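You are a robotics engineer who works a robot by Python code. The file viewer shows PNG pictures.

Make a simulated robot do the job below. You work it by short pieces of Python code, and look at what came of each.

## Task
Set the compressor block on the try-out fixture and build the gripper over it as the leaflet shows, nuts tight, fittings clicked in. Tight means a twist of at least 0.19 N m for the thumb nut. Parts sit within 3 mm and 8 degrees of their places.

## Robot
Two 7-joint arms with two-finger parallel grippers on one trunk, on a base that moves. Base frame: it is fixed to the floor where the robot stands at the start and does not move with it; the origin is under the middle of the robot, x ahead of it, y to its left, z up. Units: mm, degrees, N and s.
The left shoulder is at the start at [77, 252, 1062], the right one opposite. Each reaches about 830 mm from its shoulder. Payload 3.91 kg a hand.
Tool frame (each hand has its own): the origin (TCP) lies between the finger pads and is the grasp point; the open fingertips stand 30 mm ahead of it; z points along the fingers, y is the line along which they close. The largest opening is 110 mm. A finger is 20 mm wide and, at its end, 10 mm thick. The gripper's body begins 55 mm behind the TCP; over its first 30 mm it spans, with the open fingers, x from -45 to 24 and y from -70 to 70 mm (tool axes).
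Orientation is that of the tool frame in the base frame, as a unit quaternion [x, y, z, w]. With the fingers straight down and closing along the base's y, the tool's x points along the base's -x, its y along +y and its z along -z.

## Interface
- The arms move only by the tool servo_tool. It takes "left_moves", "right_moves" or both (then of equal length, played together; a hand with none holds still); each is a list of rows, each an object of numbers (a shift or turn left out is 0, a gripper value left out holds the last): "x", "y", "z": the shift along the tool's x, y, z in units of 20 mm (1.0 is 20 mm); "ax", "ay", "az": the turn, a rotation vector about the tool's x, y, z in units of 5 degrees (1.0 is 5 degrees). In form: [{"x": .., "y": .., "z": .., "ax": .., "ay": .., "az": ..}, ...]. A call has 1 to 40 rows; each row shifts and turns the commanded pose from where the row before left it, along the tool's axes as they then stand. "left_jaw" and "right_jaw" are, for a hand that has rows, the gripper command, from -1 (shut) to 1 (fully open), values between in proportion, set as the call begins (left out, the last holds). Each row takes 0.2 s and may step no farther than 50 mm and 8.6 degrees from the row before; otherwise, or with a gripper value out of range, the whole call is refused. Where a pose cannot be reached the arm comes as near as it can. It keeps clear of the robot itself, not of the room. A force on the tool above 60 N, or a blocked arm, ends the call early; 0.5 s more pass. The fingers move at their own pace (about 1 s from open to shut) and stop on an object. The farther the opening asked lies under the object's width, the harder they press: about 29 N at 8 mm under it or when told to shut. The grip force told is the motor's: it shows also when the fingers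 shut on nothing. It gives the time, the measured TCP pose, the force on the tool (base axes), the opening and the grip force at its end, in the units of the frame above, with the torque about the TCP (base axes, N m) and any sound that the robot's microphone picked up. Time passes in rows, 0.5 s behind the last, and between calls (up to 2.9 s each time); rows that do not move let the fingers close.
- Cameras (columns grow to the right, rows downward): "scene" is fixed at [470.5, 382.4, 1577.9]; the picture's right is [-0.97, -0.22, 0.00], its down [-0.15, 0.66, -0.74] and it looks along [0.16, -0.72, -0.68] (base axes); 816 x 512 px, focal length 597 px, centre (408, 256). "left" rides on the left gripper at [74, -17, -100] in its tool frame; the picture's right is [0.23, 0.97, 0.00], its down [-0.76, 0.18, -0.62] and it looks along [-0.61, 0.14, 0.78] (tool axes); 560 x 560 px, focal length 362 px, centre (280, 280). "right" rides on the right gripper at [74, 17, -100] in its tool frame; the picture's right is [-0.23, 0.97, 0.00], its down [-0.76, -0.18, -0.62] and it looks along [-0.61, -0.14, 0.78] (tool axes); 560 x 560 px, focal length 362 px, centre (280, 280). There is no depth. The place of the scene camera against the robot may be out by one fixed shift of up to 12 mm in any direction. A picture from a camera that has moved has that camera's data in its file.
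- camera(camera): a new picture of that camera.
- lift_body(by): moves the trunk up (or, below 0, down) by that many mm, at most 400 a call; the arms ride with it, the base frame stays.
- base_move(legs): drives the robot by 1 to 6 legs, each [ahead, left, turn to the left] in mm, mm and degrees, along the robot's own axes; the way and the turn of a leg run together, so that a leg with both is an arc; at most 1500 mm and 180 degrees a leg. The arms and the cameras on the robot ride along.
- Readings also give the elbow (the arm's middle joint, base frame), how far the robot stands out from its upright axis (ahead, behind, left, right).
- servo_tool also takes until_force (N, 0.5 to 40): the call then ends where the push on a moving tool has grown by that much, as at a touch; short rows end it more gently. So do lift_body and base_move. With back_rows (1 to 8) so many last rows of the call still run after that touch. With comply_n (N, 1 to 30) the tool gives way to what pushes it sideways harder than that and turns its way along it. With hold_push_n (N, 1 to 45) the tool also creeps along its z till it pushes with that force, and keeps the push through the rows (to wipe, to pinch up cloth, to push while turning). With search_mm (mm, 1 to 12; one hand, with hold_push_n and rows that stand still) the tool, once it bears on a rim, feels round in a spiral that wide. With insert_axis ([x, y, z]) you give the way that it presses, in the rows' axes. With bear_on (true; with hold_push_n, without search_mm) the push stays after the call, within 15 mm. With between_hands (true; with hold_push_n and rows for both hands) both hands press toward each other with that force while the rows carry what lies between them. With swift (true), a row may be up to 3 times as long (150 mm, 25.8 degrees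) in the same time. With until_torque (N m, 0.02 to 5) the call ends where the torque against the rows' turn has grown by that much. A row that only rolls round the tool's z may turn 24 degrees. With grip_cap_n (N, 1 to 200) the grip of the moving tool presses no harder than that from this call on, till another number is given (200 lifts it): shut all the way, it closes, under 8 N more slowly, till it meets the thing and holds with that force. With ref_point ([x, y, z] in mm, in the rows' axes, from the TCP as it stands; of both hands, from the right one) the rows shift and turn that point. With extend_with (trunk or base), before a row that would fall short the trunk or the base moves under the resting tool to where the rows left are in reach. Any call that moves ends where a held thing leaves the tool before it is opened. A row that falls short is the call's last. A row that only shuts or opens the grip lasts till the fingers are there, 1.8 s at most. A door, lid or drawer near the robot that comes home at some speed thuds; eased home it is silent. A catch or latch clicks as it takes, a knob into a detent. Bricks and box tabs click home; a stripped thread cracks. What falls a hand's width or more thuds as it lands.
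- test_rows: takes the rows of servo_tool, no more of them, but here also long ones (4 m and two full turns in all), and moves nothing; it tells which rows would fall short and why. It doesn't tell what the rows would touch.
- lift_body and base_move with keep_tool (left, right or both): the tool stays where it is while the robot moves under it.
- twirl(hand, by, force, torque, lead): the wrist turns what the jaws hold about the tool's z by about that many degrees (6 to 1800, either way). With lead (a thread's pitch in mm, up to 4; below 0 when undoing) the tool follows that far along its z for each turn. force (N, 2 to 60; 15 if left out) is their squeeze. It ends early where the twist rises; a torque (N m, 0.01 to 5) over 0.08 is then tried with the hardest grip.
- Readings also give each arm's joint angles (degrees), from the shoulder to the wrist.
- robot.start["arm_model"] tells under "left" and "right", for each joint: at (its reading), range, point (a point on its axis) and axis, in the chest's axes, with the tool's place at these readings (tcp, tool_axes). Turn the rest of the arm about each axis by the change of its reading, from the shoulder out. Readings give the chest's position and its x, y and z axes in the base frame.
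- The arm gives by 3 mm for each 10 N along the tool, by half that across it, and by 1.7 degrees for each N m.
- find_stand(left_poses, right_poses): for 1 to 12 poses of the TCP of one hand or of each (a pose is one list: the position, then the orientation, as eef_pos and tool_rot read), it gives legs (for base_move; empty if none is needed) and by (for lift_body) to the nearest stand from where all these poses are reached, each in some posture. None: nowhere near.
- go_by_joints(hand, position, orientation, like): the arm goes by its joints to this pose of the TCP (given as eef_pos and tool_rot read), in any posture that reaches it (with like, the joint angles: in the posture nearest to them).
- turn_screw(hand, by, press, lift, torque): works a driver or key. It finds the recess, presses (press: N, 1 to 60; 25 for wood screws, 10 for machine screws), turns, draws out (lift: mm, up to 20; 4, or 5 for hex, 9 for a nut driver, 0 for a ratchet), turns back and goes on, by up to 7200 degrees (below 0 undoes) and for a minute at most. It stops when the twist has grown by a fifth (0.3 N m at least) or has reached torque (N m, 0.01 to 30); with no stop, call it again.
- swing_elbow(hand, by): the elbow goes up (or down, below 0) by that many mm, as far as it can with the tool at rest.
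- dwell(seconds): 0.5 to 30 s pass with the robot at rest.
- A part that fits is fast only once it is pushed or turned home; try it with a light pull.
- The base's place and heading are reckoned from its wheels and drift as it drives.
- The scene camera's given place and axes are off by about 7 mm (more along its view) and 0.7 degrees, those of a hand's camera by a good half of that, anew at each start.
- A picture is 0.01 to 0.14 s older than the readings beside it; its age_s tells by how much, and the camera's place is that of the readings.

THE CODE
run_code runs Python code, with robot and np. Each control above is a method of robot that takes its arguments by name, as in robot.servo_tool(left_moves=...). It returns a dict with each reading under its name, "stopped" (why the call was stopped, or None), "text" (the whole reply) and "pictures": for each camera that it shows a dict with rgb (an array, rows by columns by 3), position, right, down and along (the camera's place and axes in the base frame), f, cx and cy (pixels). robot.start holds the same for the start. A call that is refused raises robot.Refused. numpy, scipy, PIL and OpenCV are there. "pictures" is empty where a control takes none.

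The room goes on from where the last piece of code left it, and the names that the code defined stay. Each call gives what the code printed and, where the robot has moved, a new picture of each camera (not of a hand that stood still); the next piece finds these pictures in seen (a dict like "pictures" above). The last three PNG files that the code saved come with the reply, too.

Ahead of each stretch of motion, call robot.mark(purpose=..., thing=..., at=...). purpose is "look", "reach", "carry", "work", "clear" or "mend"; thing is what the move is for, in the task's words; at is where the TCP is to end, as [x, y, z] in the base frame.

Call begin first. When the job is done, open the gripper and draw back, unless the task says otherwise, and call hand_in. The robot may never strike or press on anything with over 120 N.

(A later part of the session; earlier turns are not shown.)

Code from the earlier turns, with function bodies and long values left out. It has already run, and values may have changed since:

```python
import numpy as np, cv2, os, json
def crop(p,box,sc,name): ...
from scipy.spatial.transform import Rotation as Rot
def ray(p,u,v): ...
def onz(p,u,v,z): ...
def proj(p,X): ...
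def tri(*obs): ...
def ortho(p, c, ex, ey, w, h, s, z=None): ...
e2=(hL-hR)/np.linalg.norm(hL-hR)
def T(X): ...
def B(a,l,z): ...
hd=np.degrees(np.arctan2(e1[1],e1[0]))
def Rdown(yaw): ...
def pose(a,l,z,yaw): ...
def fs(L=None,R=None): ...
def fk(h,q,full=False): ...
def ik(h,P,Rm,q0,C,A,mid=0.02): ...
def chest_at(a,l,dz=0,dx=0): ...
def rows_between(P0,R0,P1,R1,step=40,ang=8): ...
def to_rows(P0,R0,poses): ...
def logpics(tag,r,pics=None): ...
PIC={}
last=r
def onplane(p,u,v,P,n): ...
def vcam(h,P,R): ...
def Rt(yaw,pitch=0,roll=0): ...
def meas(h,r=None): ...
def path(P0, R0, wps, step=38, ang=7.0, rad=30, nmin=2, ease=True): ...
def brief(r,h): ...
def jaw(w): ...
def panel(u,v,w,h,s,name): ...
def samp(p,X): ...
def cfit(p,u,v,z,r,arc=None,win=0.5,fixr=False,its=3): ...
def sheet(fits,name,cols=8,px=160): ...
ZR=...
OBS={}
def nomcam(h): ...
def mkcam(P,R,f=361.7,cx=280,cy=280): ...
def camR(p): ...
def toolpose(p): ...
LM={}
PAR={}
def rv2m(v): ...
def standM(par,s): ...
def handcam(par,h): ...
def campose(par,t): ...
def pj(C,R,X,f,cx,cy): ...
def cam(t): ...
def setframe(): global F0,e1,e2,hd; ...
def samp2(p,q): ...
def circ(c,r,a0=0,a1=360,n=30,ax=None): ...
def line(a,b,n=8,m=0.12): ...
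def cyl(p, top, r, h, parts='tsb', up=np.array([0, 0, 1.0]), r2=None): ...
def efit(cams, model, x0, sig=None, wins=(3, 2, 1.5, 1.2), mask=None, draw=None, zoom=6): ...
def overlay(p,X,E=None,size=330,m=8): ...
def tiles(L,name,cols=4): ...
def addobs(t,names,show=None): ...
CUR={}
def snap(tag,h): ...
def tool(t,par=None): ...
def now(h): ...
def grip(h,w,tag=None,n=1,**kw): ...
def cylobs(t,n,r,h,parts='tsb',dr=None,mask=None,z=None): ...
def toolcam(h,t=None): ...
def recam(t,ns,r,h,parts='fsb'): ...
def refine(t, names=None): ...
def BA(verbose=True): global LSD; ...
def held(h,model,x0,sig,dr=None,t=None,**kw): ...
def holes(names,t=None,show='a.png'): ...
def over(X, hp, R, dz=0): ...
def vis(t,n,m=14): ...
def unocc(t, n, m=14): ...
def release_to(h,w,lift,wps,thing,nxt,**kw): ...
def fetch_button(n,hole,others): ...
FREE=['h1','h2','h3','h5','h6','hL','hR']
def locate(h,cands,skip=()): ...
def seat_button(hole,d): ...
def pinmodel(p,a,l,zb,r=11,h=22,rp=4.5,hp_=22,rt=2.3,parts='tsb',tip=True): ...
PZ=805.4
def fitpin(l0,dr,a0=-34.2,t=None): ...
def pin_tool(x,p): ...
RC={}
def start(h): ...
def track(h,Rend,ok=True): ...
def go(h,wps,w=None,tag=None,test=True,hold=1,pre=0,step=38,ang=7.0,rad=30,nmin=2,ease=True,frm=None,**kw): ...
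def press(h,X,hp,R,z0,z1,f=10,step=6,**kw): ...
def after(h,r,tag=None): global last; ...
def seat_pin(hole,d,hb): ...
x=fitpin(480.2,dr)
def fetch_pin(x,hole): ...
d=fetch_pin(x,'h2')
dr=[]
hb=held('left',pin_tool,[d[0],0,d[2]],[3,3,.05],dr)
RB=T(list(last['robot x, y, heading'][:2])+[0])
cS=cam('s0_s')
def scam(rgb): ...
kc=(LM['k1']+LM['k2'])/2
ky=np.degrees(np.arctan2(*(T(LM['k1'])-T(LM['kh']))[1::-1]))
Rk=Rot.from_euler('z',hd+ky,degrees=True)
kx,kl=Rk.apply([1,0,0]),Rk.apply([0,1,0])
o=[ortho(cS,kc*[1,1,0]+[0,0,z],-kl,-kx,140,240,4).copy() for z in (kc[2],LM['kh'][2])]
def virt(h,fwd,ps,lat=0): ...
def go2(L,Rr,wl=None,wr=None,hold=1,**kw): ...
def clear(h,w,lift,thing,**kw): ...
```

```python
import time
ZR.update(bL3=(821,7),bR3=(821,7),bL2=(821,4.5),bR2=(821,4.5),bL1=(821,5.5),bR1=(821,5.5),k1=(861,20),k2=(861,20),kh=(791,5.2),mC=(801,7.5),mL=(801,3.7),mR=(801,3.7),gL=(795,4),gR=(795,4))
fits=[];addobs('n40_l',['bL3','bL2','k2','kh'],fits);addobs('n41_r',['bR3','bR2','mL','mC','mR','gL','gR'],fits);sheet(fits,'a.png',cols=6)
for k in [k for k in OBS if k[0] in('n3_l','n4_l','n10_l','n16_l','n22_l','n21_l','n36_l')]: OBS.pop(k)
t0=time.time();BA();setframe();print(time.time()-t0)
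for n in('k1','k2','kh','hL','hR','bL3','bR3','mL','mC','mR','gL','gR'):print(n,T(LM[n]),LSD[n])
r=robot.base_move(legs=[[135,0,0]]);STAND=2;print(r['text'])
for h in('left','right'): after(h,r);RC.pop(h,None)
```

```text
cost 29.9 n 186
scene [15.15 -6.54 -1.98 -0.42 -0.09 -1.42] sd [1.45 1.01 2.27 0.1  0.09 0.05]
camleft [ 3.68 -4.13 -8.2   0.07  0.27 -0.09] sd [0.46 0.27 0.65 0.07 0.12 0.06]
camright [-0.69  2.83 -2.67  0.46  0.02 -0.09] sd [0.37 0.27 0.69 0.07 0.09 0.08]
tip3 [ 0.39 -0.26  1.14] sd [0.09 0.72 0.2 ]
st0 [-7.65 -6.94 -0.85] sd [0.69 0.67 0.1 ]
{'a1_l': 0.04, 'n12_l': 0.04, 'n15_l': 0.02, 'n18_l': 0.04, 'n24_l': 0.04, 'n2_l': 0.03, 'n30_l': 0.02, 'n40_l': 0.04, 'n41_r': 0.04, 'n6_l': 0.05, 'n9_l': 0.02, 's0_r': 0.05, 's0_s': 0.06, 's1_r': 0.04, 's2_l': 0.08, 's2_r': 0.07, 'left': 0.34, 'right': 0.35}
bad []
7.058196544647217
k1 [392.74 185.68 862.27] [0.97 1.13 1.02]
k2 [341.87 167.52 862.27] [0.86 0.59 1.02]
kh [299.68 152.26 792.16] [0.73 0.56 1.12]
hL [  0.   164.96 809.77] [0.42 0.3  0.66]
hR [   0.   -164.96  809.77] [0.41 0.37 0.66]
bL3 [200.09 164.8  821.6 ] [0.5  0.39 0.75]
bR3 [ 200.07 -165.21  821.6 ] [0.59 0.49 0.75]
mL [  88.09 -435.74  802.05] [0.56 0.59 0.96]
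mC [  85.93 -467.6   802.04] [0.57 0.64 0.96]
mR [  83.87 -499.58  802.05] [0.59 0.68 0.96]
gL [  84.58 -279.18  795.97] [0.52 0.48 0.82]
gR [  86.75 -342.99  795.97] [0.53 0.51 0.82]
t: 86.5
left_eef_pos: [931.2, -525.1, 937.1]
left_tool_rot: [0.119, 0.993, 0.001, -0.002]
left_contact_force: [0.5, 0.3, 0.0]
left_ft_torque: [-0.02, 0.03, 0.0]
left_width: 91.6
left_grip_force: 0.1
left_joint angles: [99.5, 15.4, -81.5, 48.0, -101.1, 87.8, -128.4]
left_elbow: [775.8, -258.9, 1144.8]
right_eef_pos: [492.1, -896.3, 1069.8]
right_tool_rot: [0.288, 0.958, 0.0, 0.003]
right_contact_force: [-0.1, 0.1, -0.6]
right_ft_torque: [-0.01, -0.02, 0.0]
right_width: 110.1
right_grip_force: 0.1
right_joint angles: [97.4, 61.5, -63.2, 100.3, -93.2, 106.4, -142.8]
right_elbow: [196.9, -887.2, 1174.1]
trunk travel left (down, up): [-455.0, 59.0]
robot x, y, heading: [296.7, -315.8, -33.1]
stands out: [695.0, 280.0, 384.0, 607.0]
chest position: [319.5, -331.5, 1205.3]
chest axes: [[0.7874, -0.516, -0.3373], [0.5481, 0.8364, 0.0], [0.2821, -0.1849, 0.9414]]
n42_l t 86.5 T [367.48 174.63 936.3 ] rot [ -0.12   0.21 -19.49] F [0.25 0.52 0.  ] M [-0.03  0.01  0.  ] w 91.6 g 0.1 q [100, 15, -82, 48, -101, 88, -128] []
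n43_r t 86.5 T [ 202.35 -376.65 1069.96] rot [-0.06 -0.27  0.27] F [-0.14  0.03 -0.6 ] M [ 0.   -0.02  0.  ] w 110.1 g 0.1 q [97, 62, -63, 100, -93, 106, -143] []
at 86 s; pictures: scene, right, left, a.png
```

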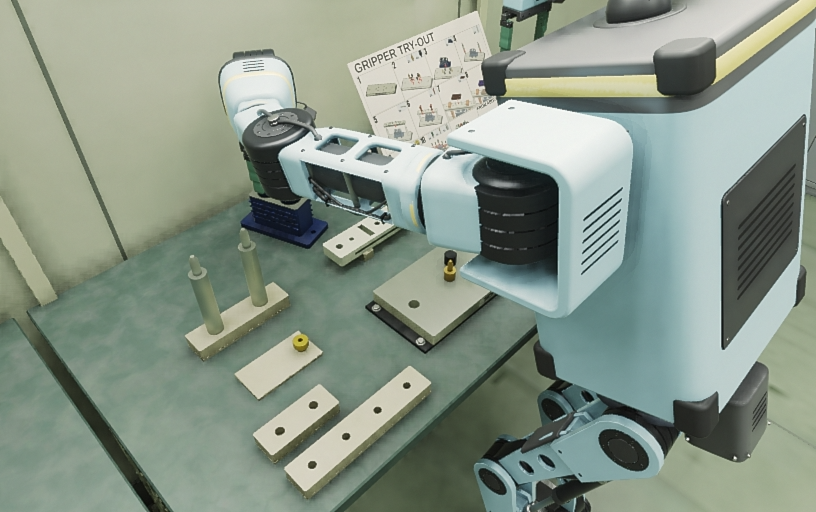

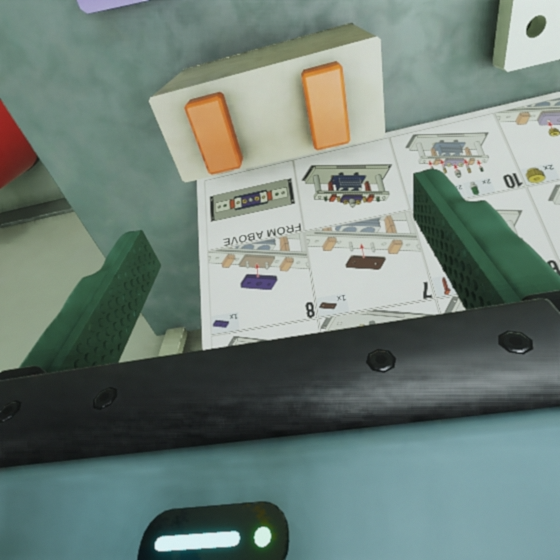

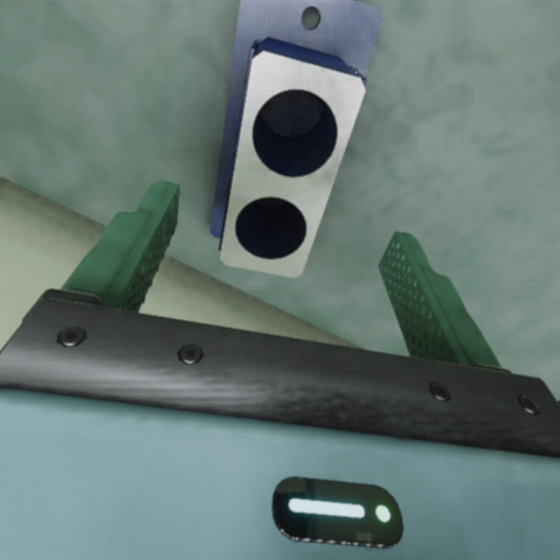

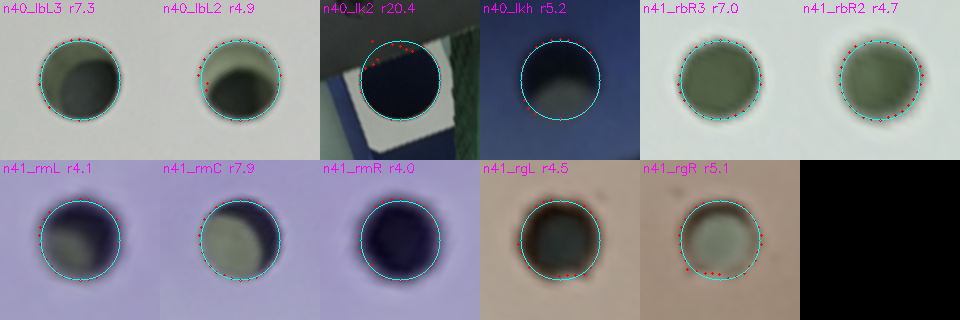

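```python
fits=[];addobs('n42_l',['k1','k2','kh'],fits);addobs('n43_r',['bR3'],fits);sheet(fits,'a.png',cols=4)
BA();setframe()
kc=(LM['k1']+LM['k2'])/2;ky=np.degrees(np.arctan2(*(T(LM['k1'])-T(LM['kh']))[1::-1]));print(T(kc),ky,T(LM['kh']),np.linalg.norm((kc-LM['kh'])[:2]),T(now('left')[0]))
go('left',[(kc+[0,0,35],Rt(ky)),(kc+[0,0,-9],Rt(ky))],step=22,rad=15,hold=2)
fits=[];t=CUR['left'];addobs(t,['k2','kh'],fits);sheet(fits,'b.png',cols=2);refine(t)
P,R=now('left');print('in tool',R.inv().apply(kc-P),R.inv().apply(LM['kh']-P))
```

```text
cost 31.4 n 194
scene [15.03 -6.51 -2.54 -0.44 -0.11 -1.43] sd [1.35 0.98 2.14 0.09 0.08 0.05]
camleft [ 3.72 -4.09 -8.09  0.07  0.24 -0.08] sd [0.45 0.27 0.64 0.07 0.11 0.06]
camright [-0.72  2.84 -2.57  0.48  0.01 -0.1 ] sd [0.37 0.28 0.69 0.07 0.09 0.07]
tip3 [ 0.38 -0.29  1.11] sd [0.09 0.72 0.2 ]
st0 [-7.62 -6.93 -0.86] sd [0.69 0.67 0.1 ]
st2 [ 0.04 -0.21  0.48] sd [0.72 0.83 0.16]
{'a1_l': 0.04, 'n12_l': 0.04, 'n15_l': 0.02, 'n18_l': 0.04, 'n24_l': 0.04, 'n2_l': 0.03, 'n30_l': 0.02, 'n40_l': 0.05, 'n41_r': 0.04, 'n42_l': 0.02, 'n43_r': 0.03, 'n6_l': 0.05, 'n9_l': 0.02, 's0_r': 0.04, 's0_s': 0.06, 's1_r': 0.04, 's2_l': 0.08, 's2_r': 0.07, 'left': 0.34, 'right': 0.37}
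bad []
[367.3  176.57 862.27] 19.78630387762282 [299.47 152.16 792.49] 72.0856195327414 [366.05 177.93 936.25]
n44_l t 87.9 T [368.45 177.37 852.87] rot [ -0.14   0.2  -19.81] F [ 0.25  0.08 -0.26] M [ 0.01 -0.01 -0.02] w 91.6 g 0.0 q [93, 10, -83, 37, -103, 79, -134] []
   rows 7 err(bench) [ 1.15  0.79 -0.4 ] [-0.17  0.17 -0.02]
refine n44_l [-0.42 -0.61  0.37 -0.01  0.03  0.02] res 0.1075 T [368.43 176.62 853.24]
in tool [ 1.12  0.36 -9.02] [72.96  0.22 61.01]
at 88 s; pictures: scene, left, a.png, b.png
```

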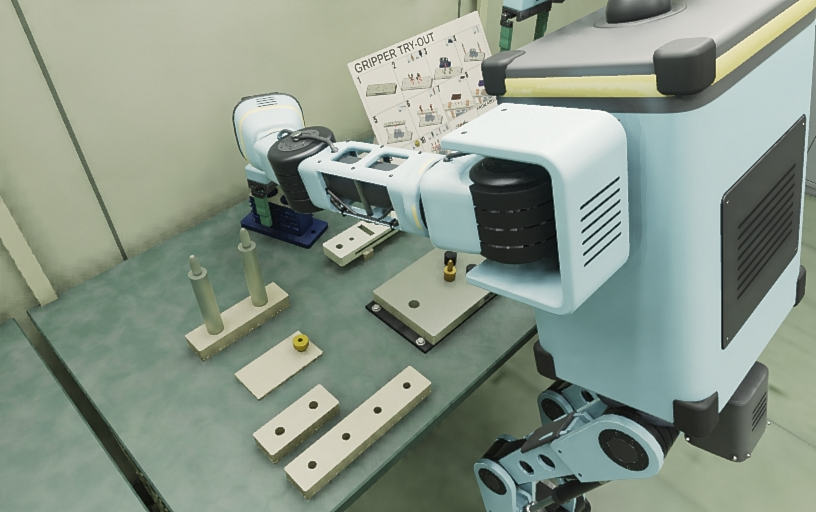

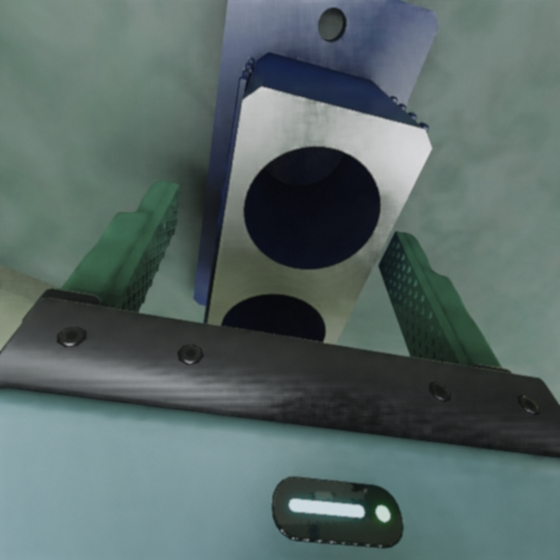

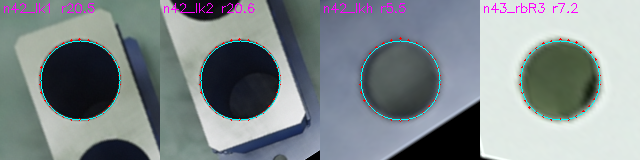

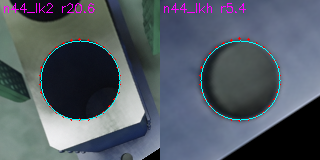

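```python
r=grip('left',0)
robot.mark(purpose="carry",thing="compressor block",at=list(B(0,0,903)))
P,R=start('left')
go('left',[(P+[0,0,105],R)],step=25,hold=3)
print(T(list(last['robot x, y, heading'][:2])+[0]))
for fwd in (-90,-110):
    virt('left',fwd,[(200,100,960,60),(0,0,960,90),(0,0,903,90),(0,0,1000,90),(200,351,1000,0),(200,351,900,0),(0,-165,1000,0),(0,-165,900,0),(0,-165,1000,0),(200,442,1000,0),(200,442,900,0),(200,0,900,90),(200,0,825,90),(100,0,1020,90),(0,0,1020,90),(0,0,960,90)])
    virt('right',fwd,[(200,-416,935,0),(200,-416,1080,0),(0,-97,1120,0),(0,-97,990,0),(0,97,1120,0),(0,97,990,0),(0,134,1040,0),(-114,-336,900,0),(-114,-336,830,0),(-114,-435,830,0),(85,-311,820,-90),(85,-468,820,-90),(0,0,1040,-90)])
```

```text
n45_l t 89.1 T [368.42 177.59 852.87] rot [ -0.14   0.19 -19.8 ] F [0.01 0.24 0.08] M [-0.01 -0.01 -0.01] w 57.2 g 28.7 q [93, 10, -83, 37, -103, 79, -134] []
n46_l t 91.8 T [368.71 177.45 957.99] rot [ -0.14   0.24 -19.82] F [  0.07   0.06 -10.34] M [-0.01 -0.03 -0.01] w 57.2 g 29.1 q [102, 16, -82, 49, -100, 90, -128] []
   rows 9 err(bench) [ 0.29 -0.13  0.12] [-0.09  0.13 -0.03]
[-278.5     2.48    0.  ]
left -90 0 [(200, 100, 960, 60), (0, 0, 960, 90), (0, 0, 903, 90), (0, 0, 1000, 90), (200, 351, 1000, 0), (200, 351, 900, 0), (0, -165, 1000, 0), (0, -165, 900, 0), (0, -165, 1000, 0), (200, 442, 1000, 0), (200, 442, 900, 0), (200, 0, 900, 90), (200, 0, 825, 90), (100, 0, 1020, 90), (0, 0, 1020, 90), (0, 0, 960, 90)] 
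    every row is in reach
right -90 0 [(200, -416, 935, 0), (200, -416, 1080, 0), (0, -97, 1120, 0), (0, -97, 990, 0), (0, 97, 1120, 0), (0, 97, 990, 0), (0, 134, 1040, 0), (-114, -336, 900, 0), (-114, -336, 830, 0), (-114, -435, 830, 0), (85, -311, 820, -90), (85, -468, 820, -90), (0, 0, 1040, -90)] 
    right hand would fall short: row 8, 9 (row 8: joint 4 at its end (1 is at the shoulder); short by 146.0 mm and 0.0 degrees; another posture of the arm reaches the last pose; with extend_with the robot looks for a place from which the rows are in reach)
left -110 0 [(200, 100, 960, 60), (0, 0, 960, 90), (0, 0, 903, 90), (0, 0, 1000, 90), (200, 351, 1000, 0), (200, 351, 900, 0), (0, -165, 1000, 0), (0, -165, 900, 0), (0, -165, 1000, 0), (200, 442, 1000, 0), (200, 442, 900, 0), (200, 0, 900, 90), (200, 0, 825, 90), (100, 0, 1020, 90), (0, 0, 1020, 90), (0, 0, 960, 90)] 
    every row is in reach
right -110 0 [(200, -416, 935, 0), (200, -416, 1080, 0), (0, -97, 1120, 0), (0, -97, 990, 0), (0, 97, 1120, 0), (0, 97, 990, 0), (0, 134, 1040, 0), (-114, -336, 900, 0), (-114, -336, 830, 0), (-114, -435, 830, 0), (85, -311, 820, -90), (85, -468, 820, -90), (0, 0, 1040, -90)] 
    every row is in reach
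at 92 s; pictures: scene, left
```

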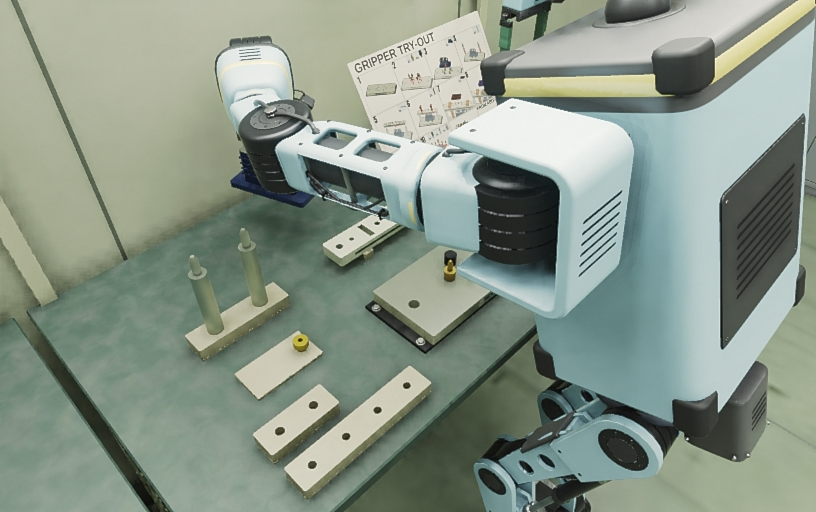

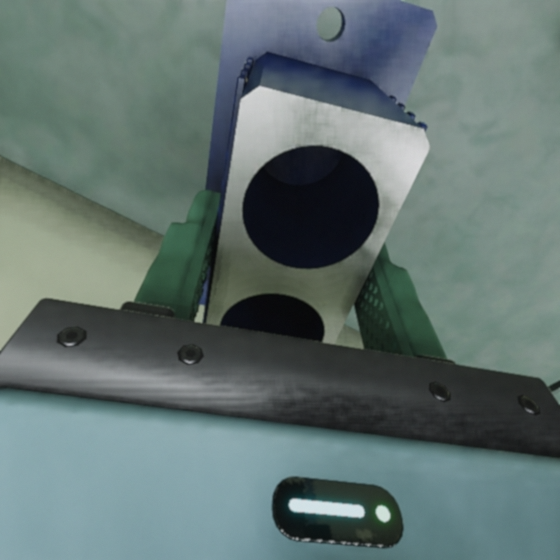

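```python
r=robot.base_move(legs=[[-114,0,0]]);STAND=3;PAR['st3']=PAR['st2'].copy()
for h in('left','right'): after(h,r);RC.pop(h,None)
print(r['robot x, y, heading'])
go('left',[(B(72,-22,948),Rt(90))],step=30,ang=6,hold=2)
c=cam(CUR['left']);print({n:proj(c,LM[n]).round(0).tolist() for n in('u1','u3','u4','u6','h2','h5','hL','hR','bL1','bR1','bL2','bL3')})
```

```text
n47_l t 93.6 T [257.55 175.65 957.77] rot [ -0.19   0.29 -19.59] F [ -0.47   0.53 -10.8 ] M [ 0.02 -0.02 -0.01] w 57.2 g 29.1 q [102, 16, -82, 49, -100, 90, -128] []
n48_r t 93.6 T [  95.43 -377.27 1068.34] rot [-0.04 -0.15  0.11] F [-0.25 -0.16  0.9 ] M [ 0.03 -0.01  0.01] w 110.1 g 0.2 q [97, 62, -63, 100, -93, 106, -143] []
[205.9, -254.7, -33.2]
n49_l t 97.0 T [ 72.22 -22.97 948.34] rot [  0.13  -0.17 -89.65] F [ -0.03  -0.33 -10.49] M [0.02 0.04 0.02] w 57.2 g 29.2 q [94, 8, -81, 88, -106, 96, -12] []
   rows 16 err(bench) [ 0.22 -0.97  0.34] [ 0.19 -0.03  0.35]
{'u1': [324.0, 245.0], 'u3': [389.0, 258.0], 'u4': [361.0, 142.0], 'u6': [438.0, 161.0], 'h2': [342.0, 275.0], 'h5': [418.0, 94.0], 'hL': [312.0, 345.0], 'hR': [509.0, -122.0], 'bL1': [92.0, 230.0], 'bR1': [69.0, 18.0], 'bL2': [99.0, 297.0], 'bL3': [102.0, 322.0]}
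at 97 s; pictures: scene, right, left
```

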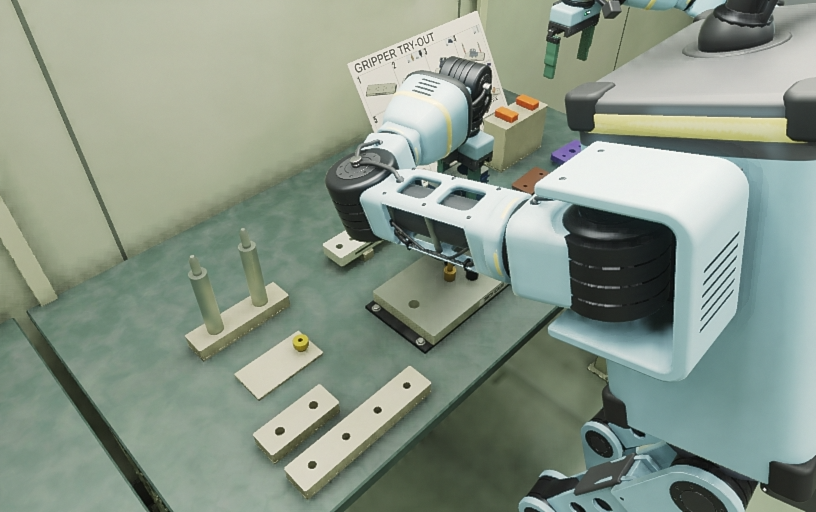

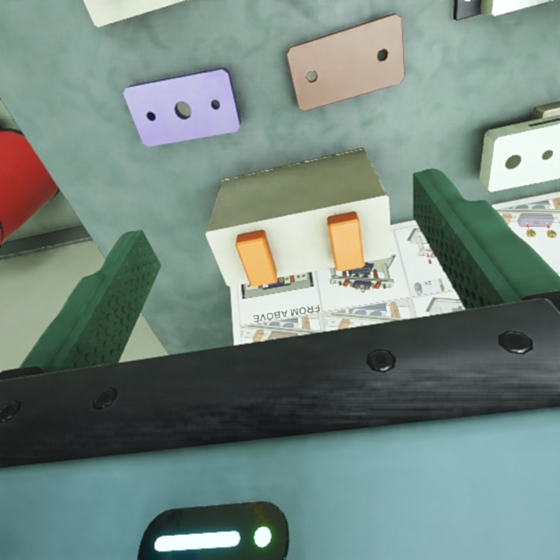

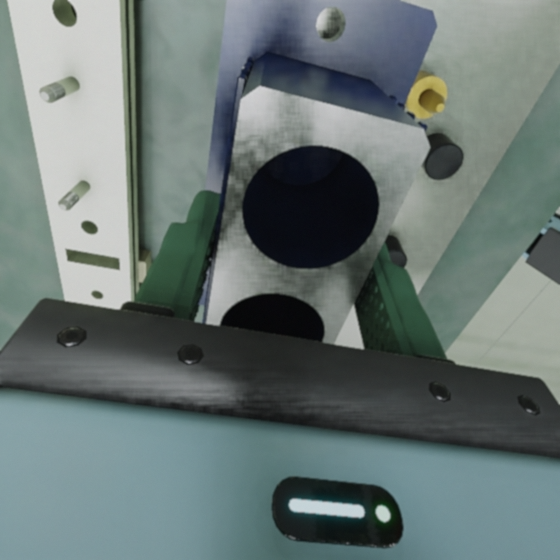

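```python
def addobs_at(t,d,show=None):
    c=cam(t)
    for n,uv in d.items():
        f=cfit(c,*uv,LM[n][2],ZR[n][1]);OBS[(t,n)]=f['uv']
        if show is not None: show.append((t+n,c,f))
fits=[];addobs_at('n49_l',dict(bR1=(65,12),bL1=(90,227.5),bL2=(97,294.5)),fits)
addobs_at('n48_r',dict(bR3=(513,162),bR2=(547,155),mR=(151,116),mC=(183,110),mL=(215,104),gR=(311,76),gL=(383,55)),fits);sheet(fits,'a.png',cols=5)
for k in [k for k in OBS if k[0] in('n44_l',)]: OBS.pop(k)
BA();setframe()
c=cam('n49_l');dr=[]
x,sd=efit([c],lambda x,i,p:[circ(B(x[0],x[1],809.8+19),10.75,100,330)]+cyl(p,B(x[0],x[1],809.8+19+12),4.7,12,'sb'),[0,-72],draw=dr,wins=(4,3,2,1.5));print('pin',x,sd)
tc=toolcam('left','n49_l');AXT=(np.array([1.,0,0]),np.array([0,1.,0]))
def blk(x,p):
    Rb=Rot.from_euler('zy',[x[3],x[4]],degrees=True);o=np.array(x[:3]);ax=(Rb.apply([1,0,0]),Rb.apply([0,1,0]))
    return [circ(o+Rb.apply([27,0,0]),20.5,ax=ax,n=40),circ(o+Rb.apply([-27,0,0]),20.5,-60,60,ax=ax,n=15),circ(o+Rb.apply([72,0,69.8]),5.4,ax=ax,n=24)]
hk=held('left',blk,[1,0,-9,0,0],[3,3,1,2,2],dr,t='n46_l');hk=held('left',blk,hk,[3,3,1,2,2],dr,t='n49_l');tiles(dr,'b.png')
print(T(now('left')[0]))
```

```text
cost 32.3 n 214
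scene [15.09 -6.48 -2.48 -0.44 -0.11 -1.43] sd [1.35 0.94 2.12 0.09 0.08 0.05]
camleft [ 3.73 -4.07 -8.07  0.07  0.22 -0.07] sd [0.42 0.26 0.64 0.07 0.1  0.06]
camright [-0.73  2.82 -2.57  0.48  0.   -0.11] sd [0.35 0.27 0.69 0.06 0.09 0.07]
tip3 [ 0.38 -0.32  1.09] sd [0.09 0.71 0.19]
st0 [-7.66 -6.97 -0.87] sd [0.68 0.66 0.1 ]
st2 [ 0.04 -0.22  0.48] sd [0.71 0.81 0.15]
st3 [0.12 2.5  0.38] sd [0.61 0.57 0.07]
{'a1_l': 0.04, 'n12_l': 0.04, 'n15_l': 0.02, 'n18_l': 0.04, 'n24_l': 0.04, 'n2_l': 0.03, 'n30_l': 0.02, 'n40_l': 0.05, 'n41_r': 0.05, 'n42_l': 0.02, 'n43_r': 0.03, 'n48_r': 0.03, 'n49_l': 0.02, 'n6_l': 0.05, 'n9_l': 0.02, 's0_r': 0.04, 's0_s': 0.06, 's1_r': 0.04, 's2_l': 0.08, 's2_r': 0.07, 'left': 0.35, 'right': 0.38}
bad []
pin [ -0.75 -71.45] [0.08 0.04]
held [ 1.6  -0.23 -9.72 -0.03 -0.45] [0.04 0.05 0.09 0.07 0.06]
held [ 1.62 -0.27 -9.72  0.02 -0.4 ] [0.04 0.06 0.09 0.08 0.05]
[ 70.61 -20.89 948.3 ]
at 97 s; pictures: a.png, b.png
```

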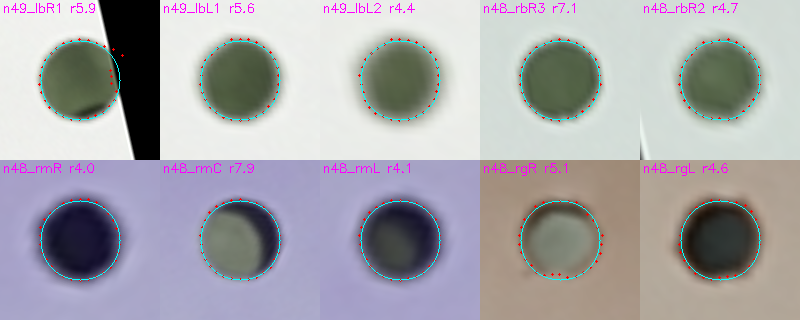

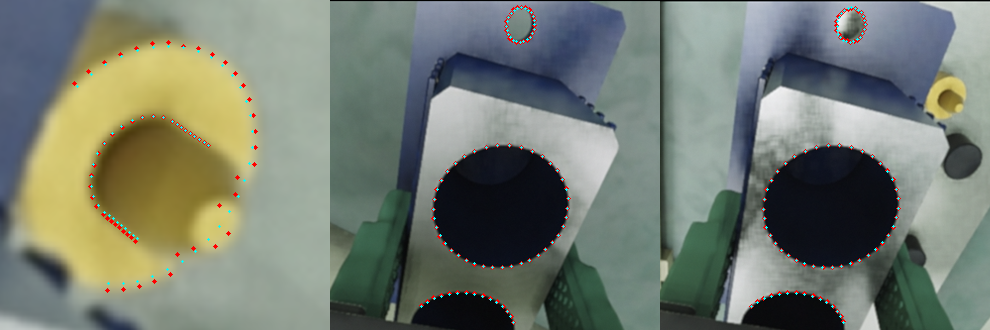

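```python
Rb=Rot.from_euler('zy',[hk[3],hk[4]],degrees=True);hp=hk[:3]+Rb.apply([0,0,79.8]);Rk=Rt(90)*Rb.inv();print(hp)
X=B(0,0,831.6)
go('left',[(over(X,hp,Rk,42),Rk),(over(X,hp,Rk,25),Rk)],step=22,rad=15,hold=2)
P,R=now('left');print('flange centre',T(P+R.apply(hp)),'holes',[T(P+R.apply(hp+Rb.apply([s*72,0,0]))) for s in(1,-1)])
c=cam(CUR['left']);print(proj(c,B(0,-72,850.7)))
crop(c,(290,0,370,60),12,'a.png')
```

```text
[ 1.06 -0.27 70.08]
n50_l t 99.8 T [  0.2    1.39 925.52] rot [  0.54   0.5  -90.14] F [ -0.06   0.2  -10.58] M [ 0.    0.   -0.01] w 57.2 g 29.1 q [90, 14, -83, 106, -108, 96, -1] []
   rows 8 err(bench) [ 0.47 -0.17 -1.14] [ 0.02  0.26 -0.12]
flange centre [  0.5   -0.48 855.46] holes [array([  0.65, -72.48, 855.79]), array([  0.35,  71.51, 855.14])]
[328.2   24.15]
at 100 s; pictures: scene, left, a.png
```

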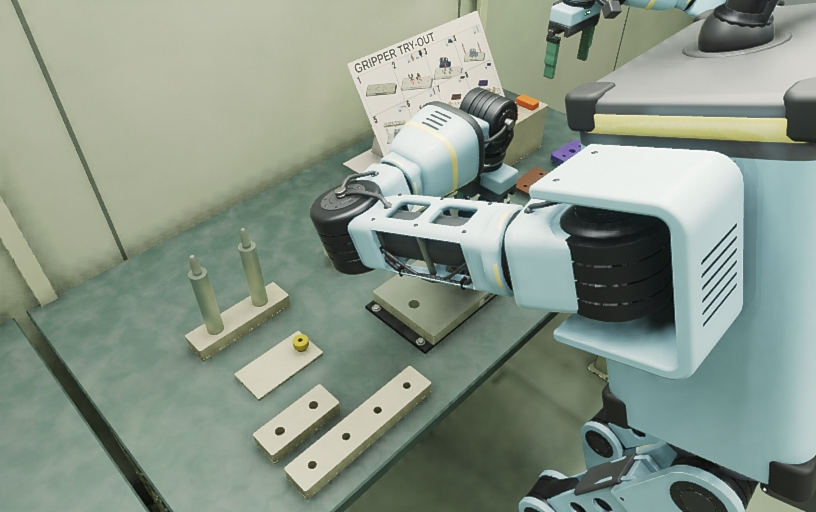

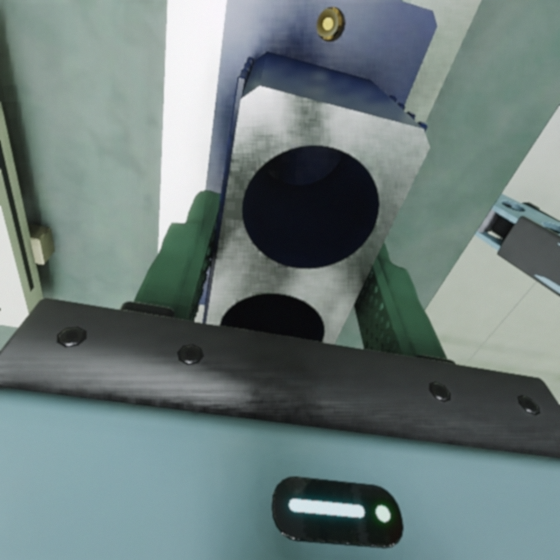

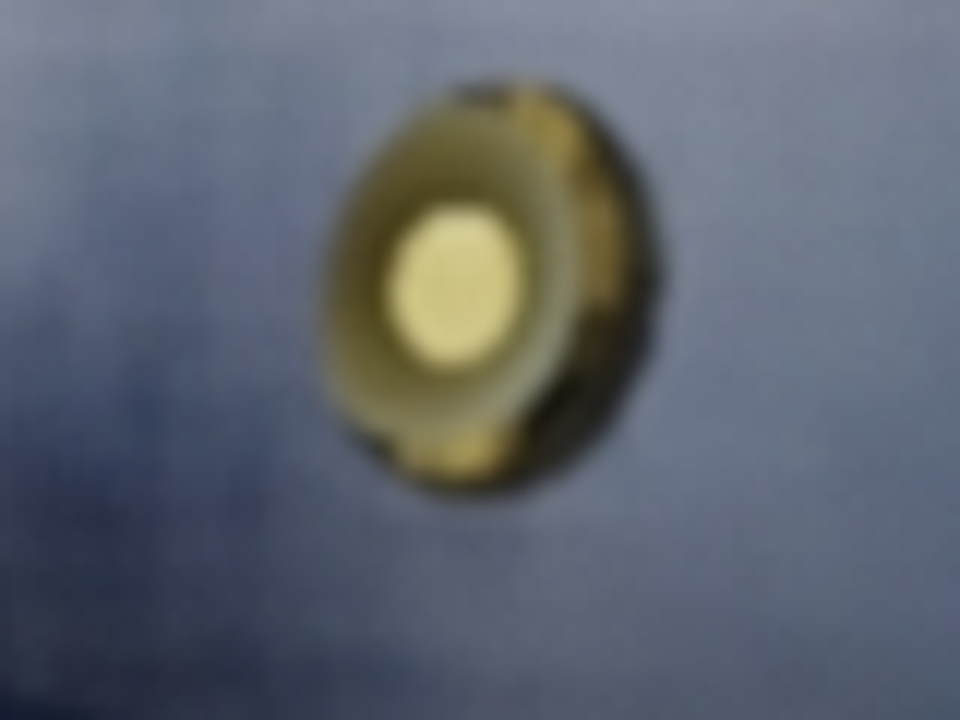

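```python
r=press('left',X,hp,Rk,21,-5,f=13,step=5)
crop(PIC[CUR['left']],(270,0,400,90),8,'a.png')
```

```text
n51_l t 101.9 T [ -0.58   1.25 905.41] rot [  0.22   0.4  -90.14] F [-0.19  0.47 -8.2 ] M [-0.08 -0.05  0.03] w 57.2 g 28.9 q [88, 14, -85, 105, -110, 95, -2] ["stopped in row 7 (left hand): the force on the tool changed by as much as was asked; the commanded pose now lies on the row's line, as far along as the tool got"]
   held point off target [-0.44 -0.29  3.75]
at 102 s; pictures: scene, left, a.png
```

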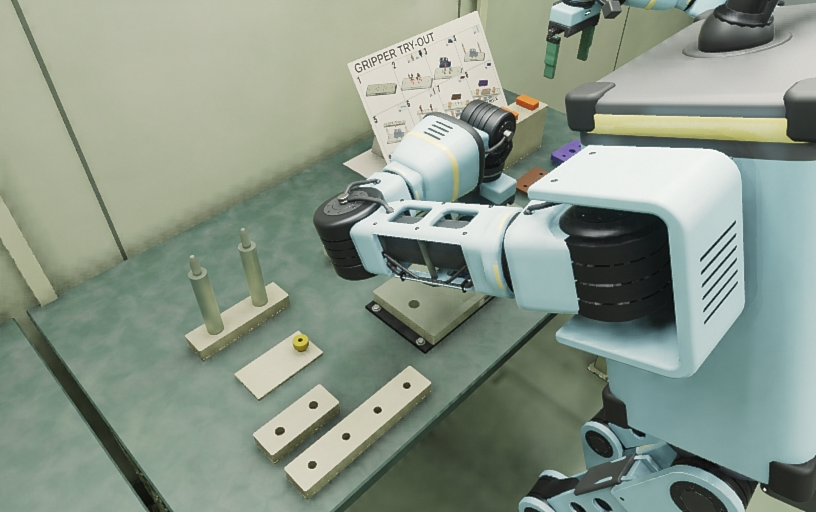

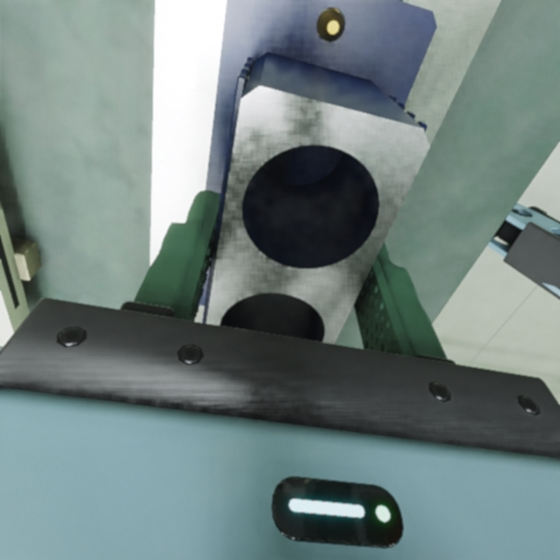

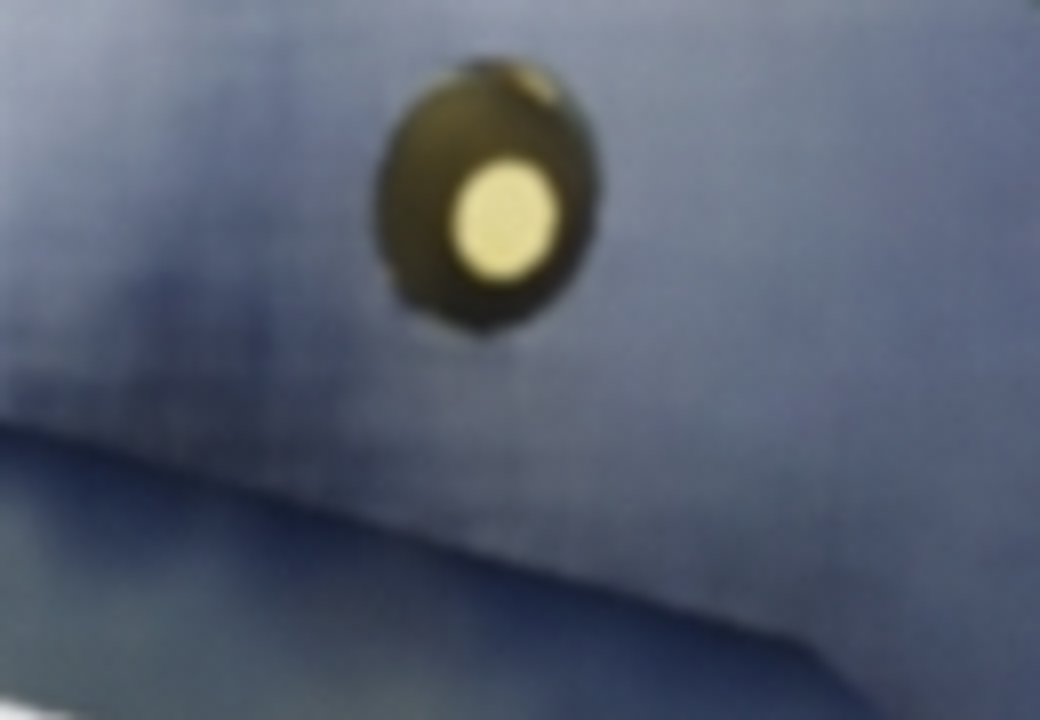

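```python
dr=[]
for t,ns in (('n30_l',['h6','h3','h1']),('n25_l',['h6','h4']),('n36_l',['h3','h4'])):
    c=cam(t)
    for n in ns:
        m=T(LM[n]);x,sd=efit([c],lambda x,i,p:cyl(p,B(x[0],x[1],x[2]),11.5,21.9,'fs'),[m[0],m[1],831.7],sig=[.3,.3,5],draw=dr,wins=(5,3,2,1.5));print(t,n,x,sd)
tiles(dr,'a.png')
c=cam(CUR['left']);tc=toolcam('left',CUR['left']);dr=[]
hk2=held('left',blk,hk,[3,3,1,2,2],dr)
crop(PIC['s0_s'],(235,180,335,255),10,'b.png')
```

```text
n30_l h6 [-27.56 -40.76 832.05] [0.15 0.16 0.38]
n30_l h3 [-27.15  38.75 831.79] [0.13 0.34 0.36]
n30_l h1 [ 26.65  39.76 830.77] [0.22 0.28 0.3 ]
n25_l h6 [-28.61 -39.05 833.19] [0.17 0.13 0.24]
n25_l h4 [ 26.72 -39.94 833.77] [0.32 0.16 0.96]
n36_l h3 [-28.51  40.01 833.55] [0.14 0.05 0.35]
n36_l h4 [ 24.58 -38.88 832.93] [0.33 0.29 0.44]
held [ 1.71 -0.33 -9.79  0.07 -0.6 ] [0.04 0.06 0.09 0.06 0.05]
at 102 s; pictures: a.png, b.png
```

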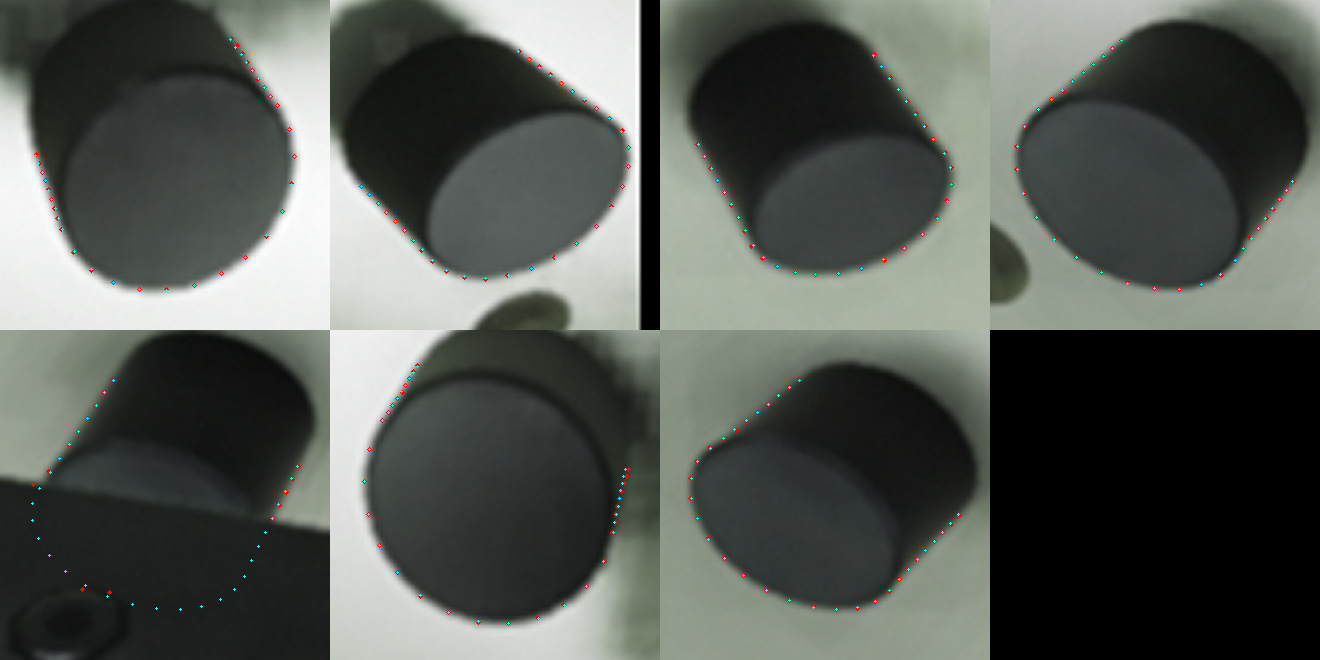

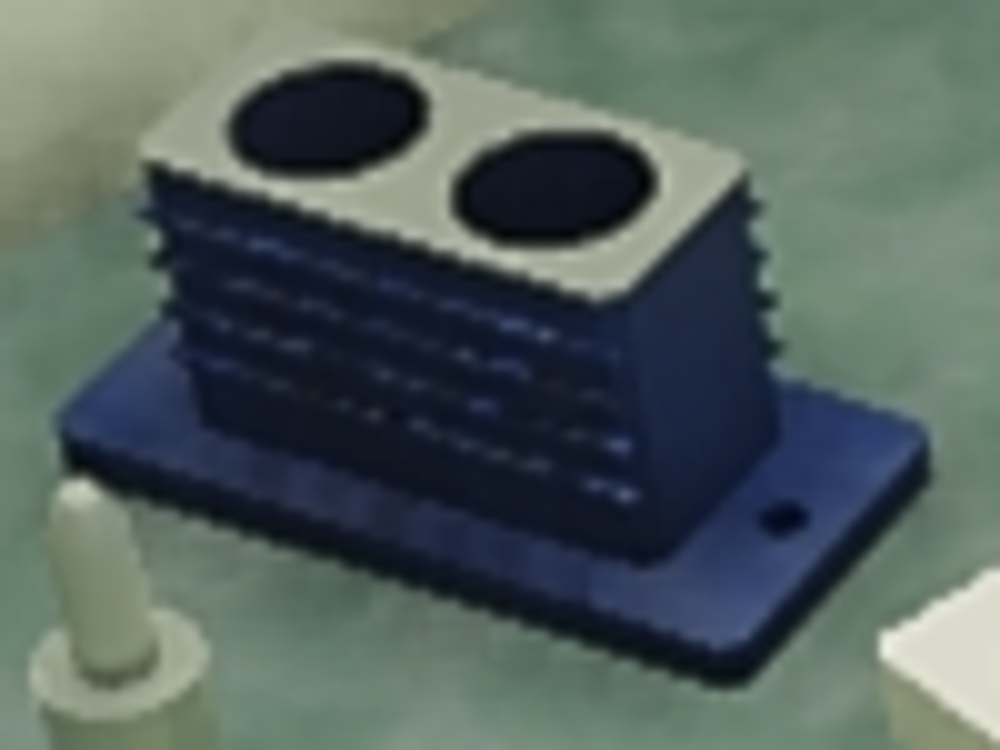

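```python
P,R=start('left')
r=go('left',[(P+[0,0,-6],R)],nmin=3,hold=3,ease=False)
P,R=now('left');print(T(P+R.apply(hp))-T(X))
dr=[];hk2=held('left',blk,hk,[3,3,1,2,2],dr)
crop(PIC[CUR['left']],(270,0,400,90),8,'a.png')
```

```text
n52_l t 103.2 T [ -0.65   1.44 905.41] rot [  0.22   0.4  -90.14] F [-2.28 -0.69  4.13] M [0.07 0.04 0.04] w 57.2 g 29.1 q [88, 14, -85, 105, -110, 94, -2] []
   rows 6 err(bench) [-0.07  0.19  6.  ] [-0.12 -0.01 -0.12]
[-0.51 -0.11  3.74]
held [ 1.69 -0.32 -9.75  0.06 -0.63] [0.04 0.06 0.09 0.06 0.05]
at 103 s; pictures: scene, a.png
```

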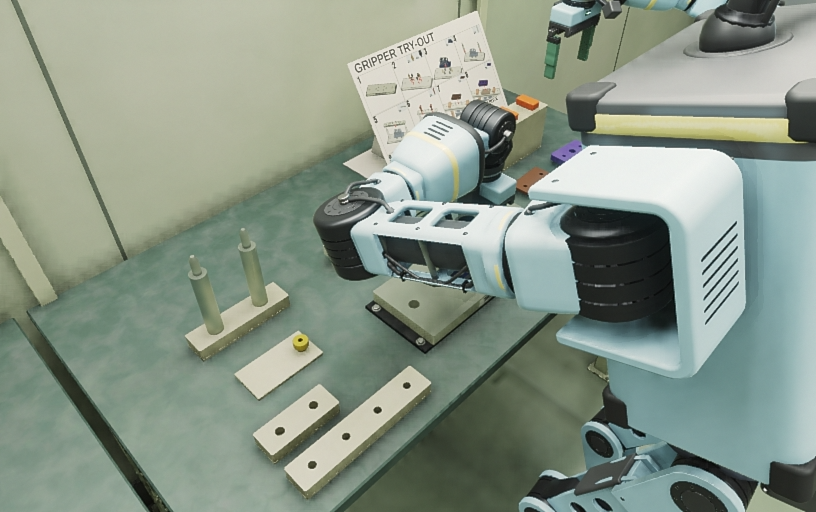

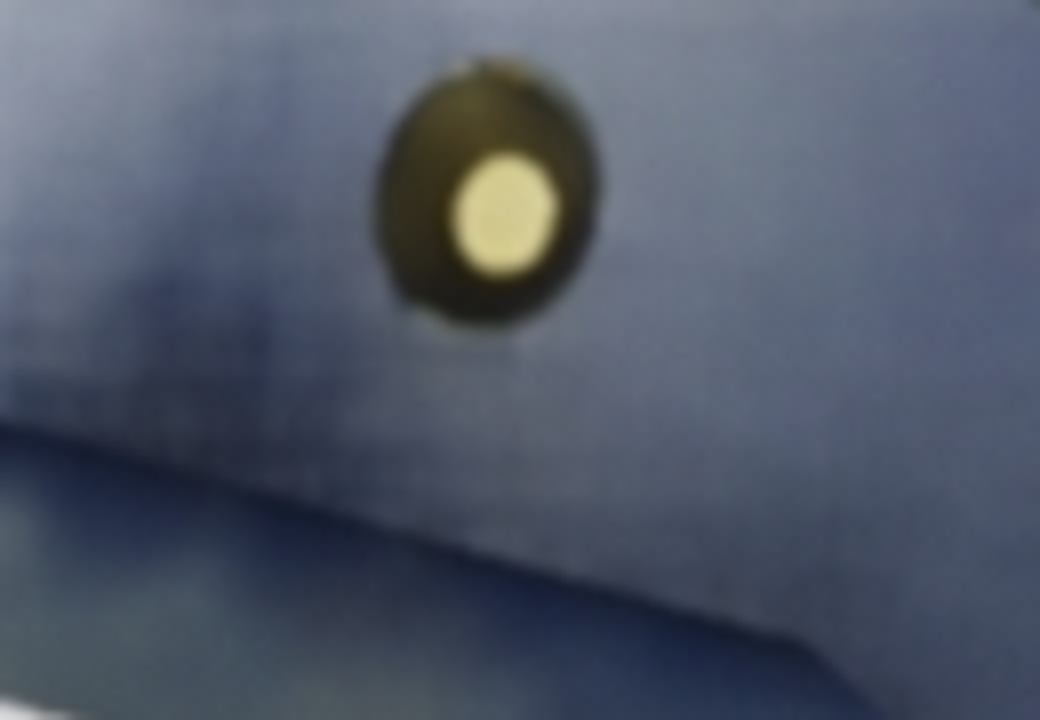

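```python
c=cam('n40_l');Rk0=Rot.from_euler('z',hd+ky,degrees=True);kx,kl=Rk0.apply([1,0,0]),Rk0.apply([0,1,0]);zf=LM['kh'][2];k0=kc*[1,1,0]
dr=[]
def fl(x,i,p):
    a=k0-kx*x[0];m=[line(a+kl*30+[0,0,zf],a-kl*20+[0,0,zf],12),line(a+kl*30+[0,0,zf-x[1]],a-kl*20+[0,0,zf-x[1]],12)]
    if i==1:
        b=k0+kl*x[2];m+=[line(b+kx*70+[0,0,zf],b-kx*70+[0,0,zf],20),line(b+kx*70+[0,0,zf-x[1]],b-kx*70+[0,0,zf-x[1]],20)]
    return m
print(zf,efit([c,cam('s0_s')],fl,[85,12,40],draw=dr,wins=(2,1.5,1.2)))
print(zf,efit([c],fl,[85,12,40],sig=[9,9,1],draw=dr,wins=(2,1.5,1.2)))
tiles(dr,'a.png')
```

```text
792.4783941580782 (array([85.14, 10.69, 40.51]), array([0.06, 0.17, 0.17]))
792.4783941580782 (array([85.16, 10.47, 40.  ]), array([0.07, 0.22, 1.  ]))
at 103 s; pictures: a.png
```

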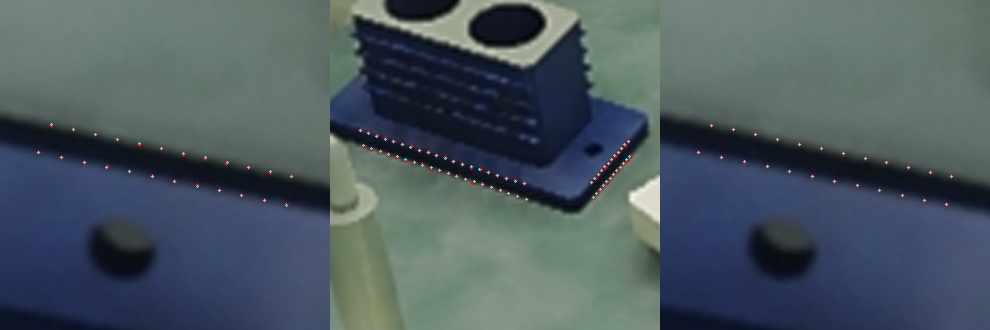

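```python
dr=[]
def rack(x,i,p): return [line(B(x[0],300,x[1]),B(x[0],480,x[1]),25),line(B(x[0],300,x[2]),B(x[0],480,x[2]),25)]+[line(B(x[3],300,x[1]),B(x[3],480,x[1]),25)]
print(efit([cam('a1_l'),cam('n9_l'),cam('s0_s')],rack,[-134,805.3,782,-85],draw=dr,wins=(4,3,2,1.5)))
for t in('n50_l','n51_l','n52_l'):
    c=cam(t);uv=(328,23.8) if t=='n50_l' else (333.1,27);f=cfit(c,*uv,850.7,2.3,win=0.4);print(t,T(f['c']),f['r'],T(tool(t)[0]),PIC[t]['tcp'])
c=cam('n49_l');f=cfit(c,440,106,850.7,2.3,win=0.4);print(T(f['c']),f['r'])
def fx(x,i,p): return [line(B(x[0],-60,809.8),B(x[0],40,809.8),25),line(B(x[1],-60,809.8),B(x[1],20,809.8),25)]
for t in('s0_s','n50_l','n52_l'): print(t,efit([cam(t)],fx,[75,-75],draw=dr,wins=(8,5,3,2,1.5)))
tiles(dr,'a.png',3)
```

```text
(array([-133.61,  805.15,  781.26,  -84.99]), array([0.13, 0.42, 0.52, 0.23]))
n50_l [  0.14 -72.07 850.7 ] 2.153322530904971 [  0.2    1.39 925.52] [ 528.8 -472.5  925.5]
n51_l [ -0.63 -71.66 850.7 ] 2.2357994786726323 [ -0.58   1.25 905.41] [ 529.  -471.6  905.4]
n52_l [ -0.63 -71.66 850.7 ] 2.2331825456990186 [ -0.65   1.44 905.41] [ 529.1 -471.4  905.4]
[ -0.87 -71.29 850.7 ] 2.01054853602947
s0_s (array([ 75.24, -86.84]), array([0.15, 0.13]))
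n50_l (array([ 75.14, -75.04]), array([0.04, 0.09]))
n52_l (array([ 74.69, -75.94]), array([0.03, 0.05]))
at 103 s; pictures: a.png
```

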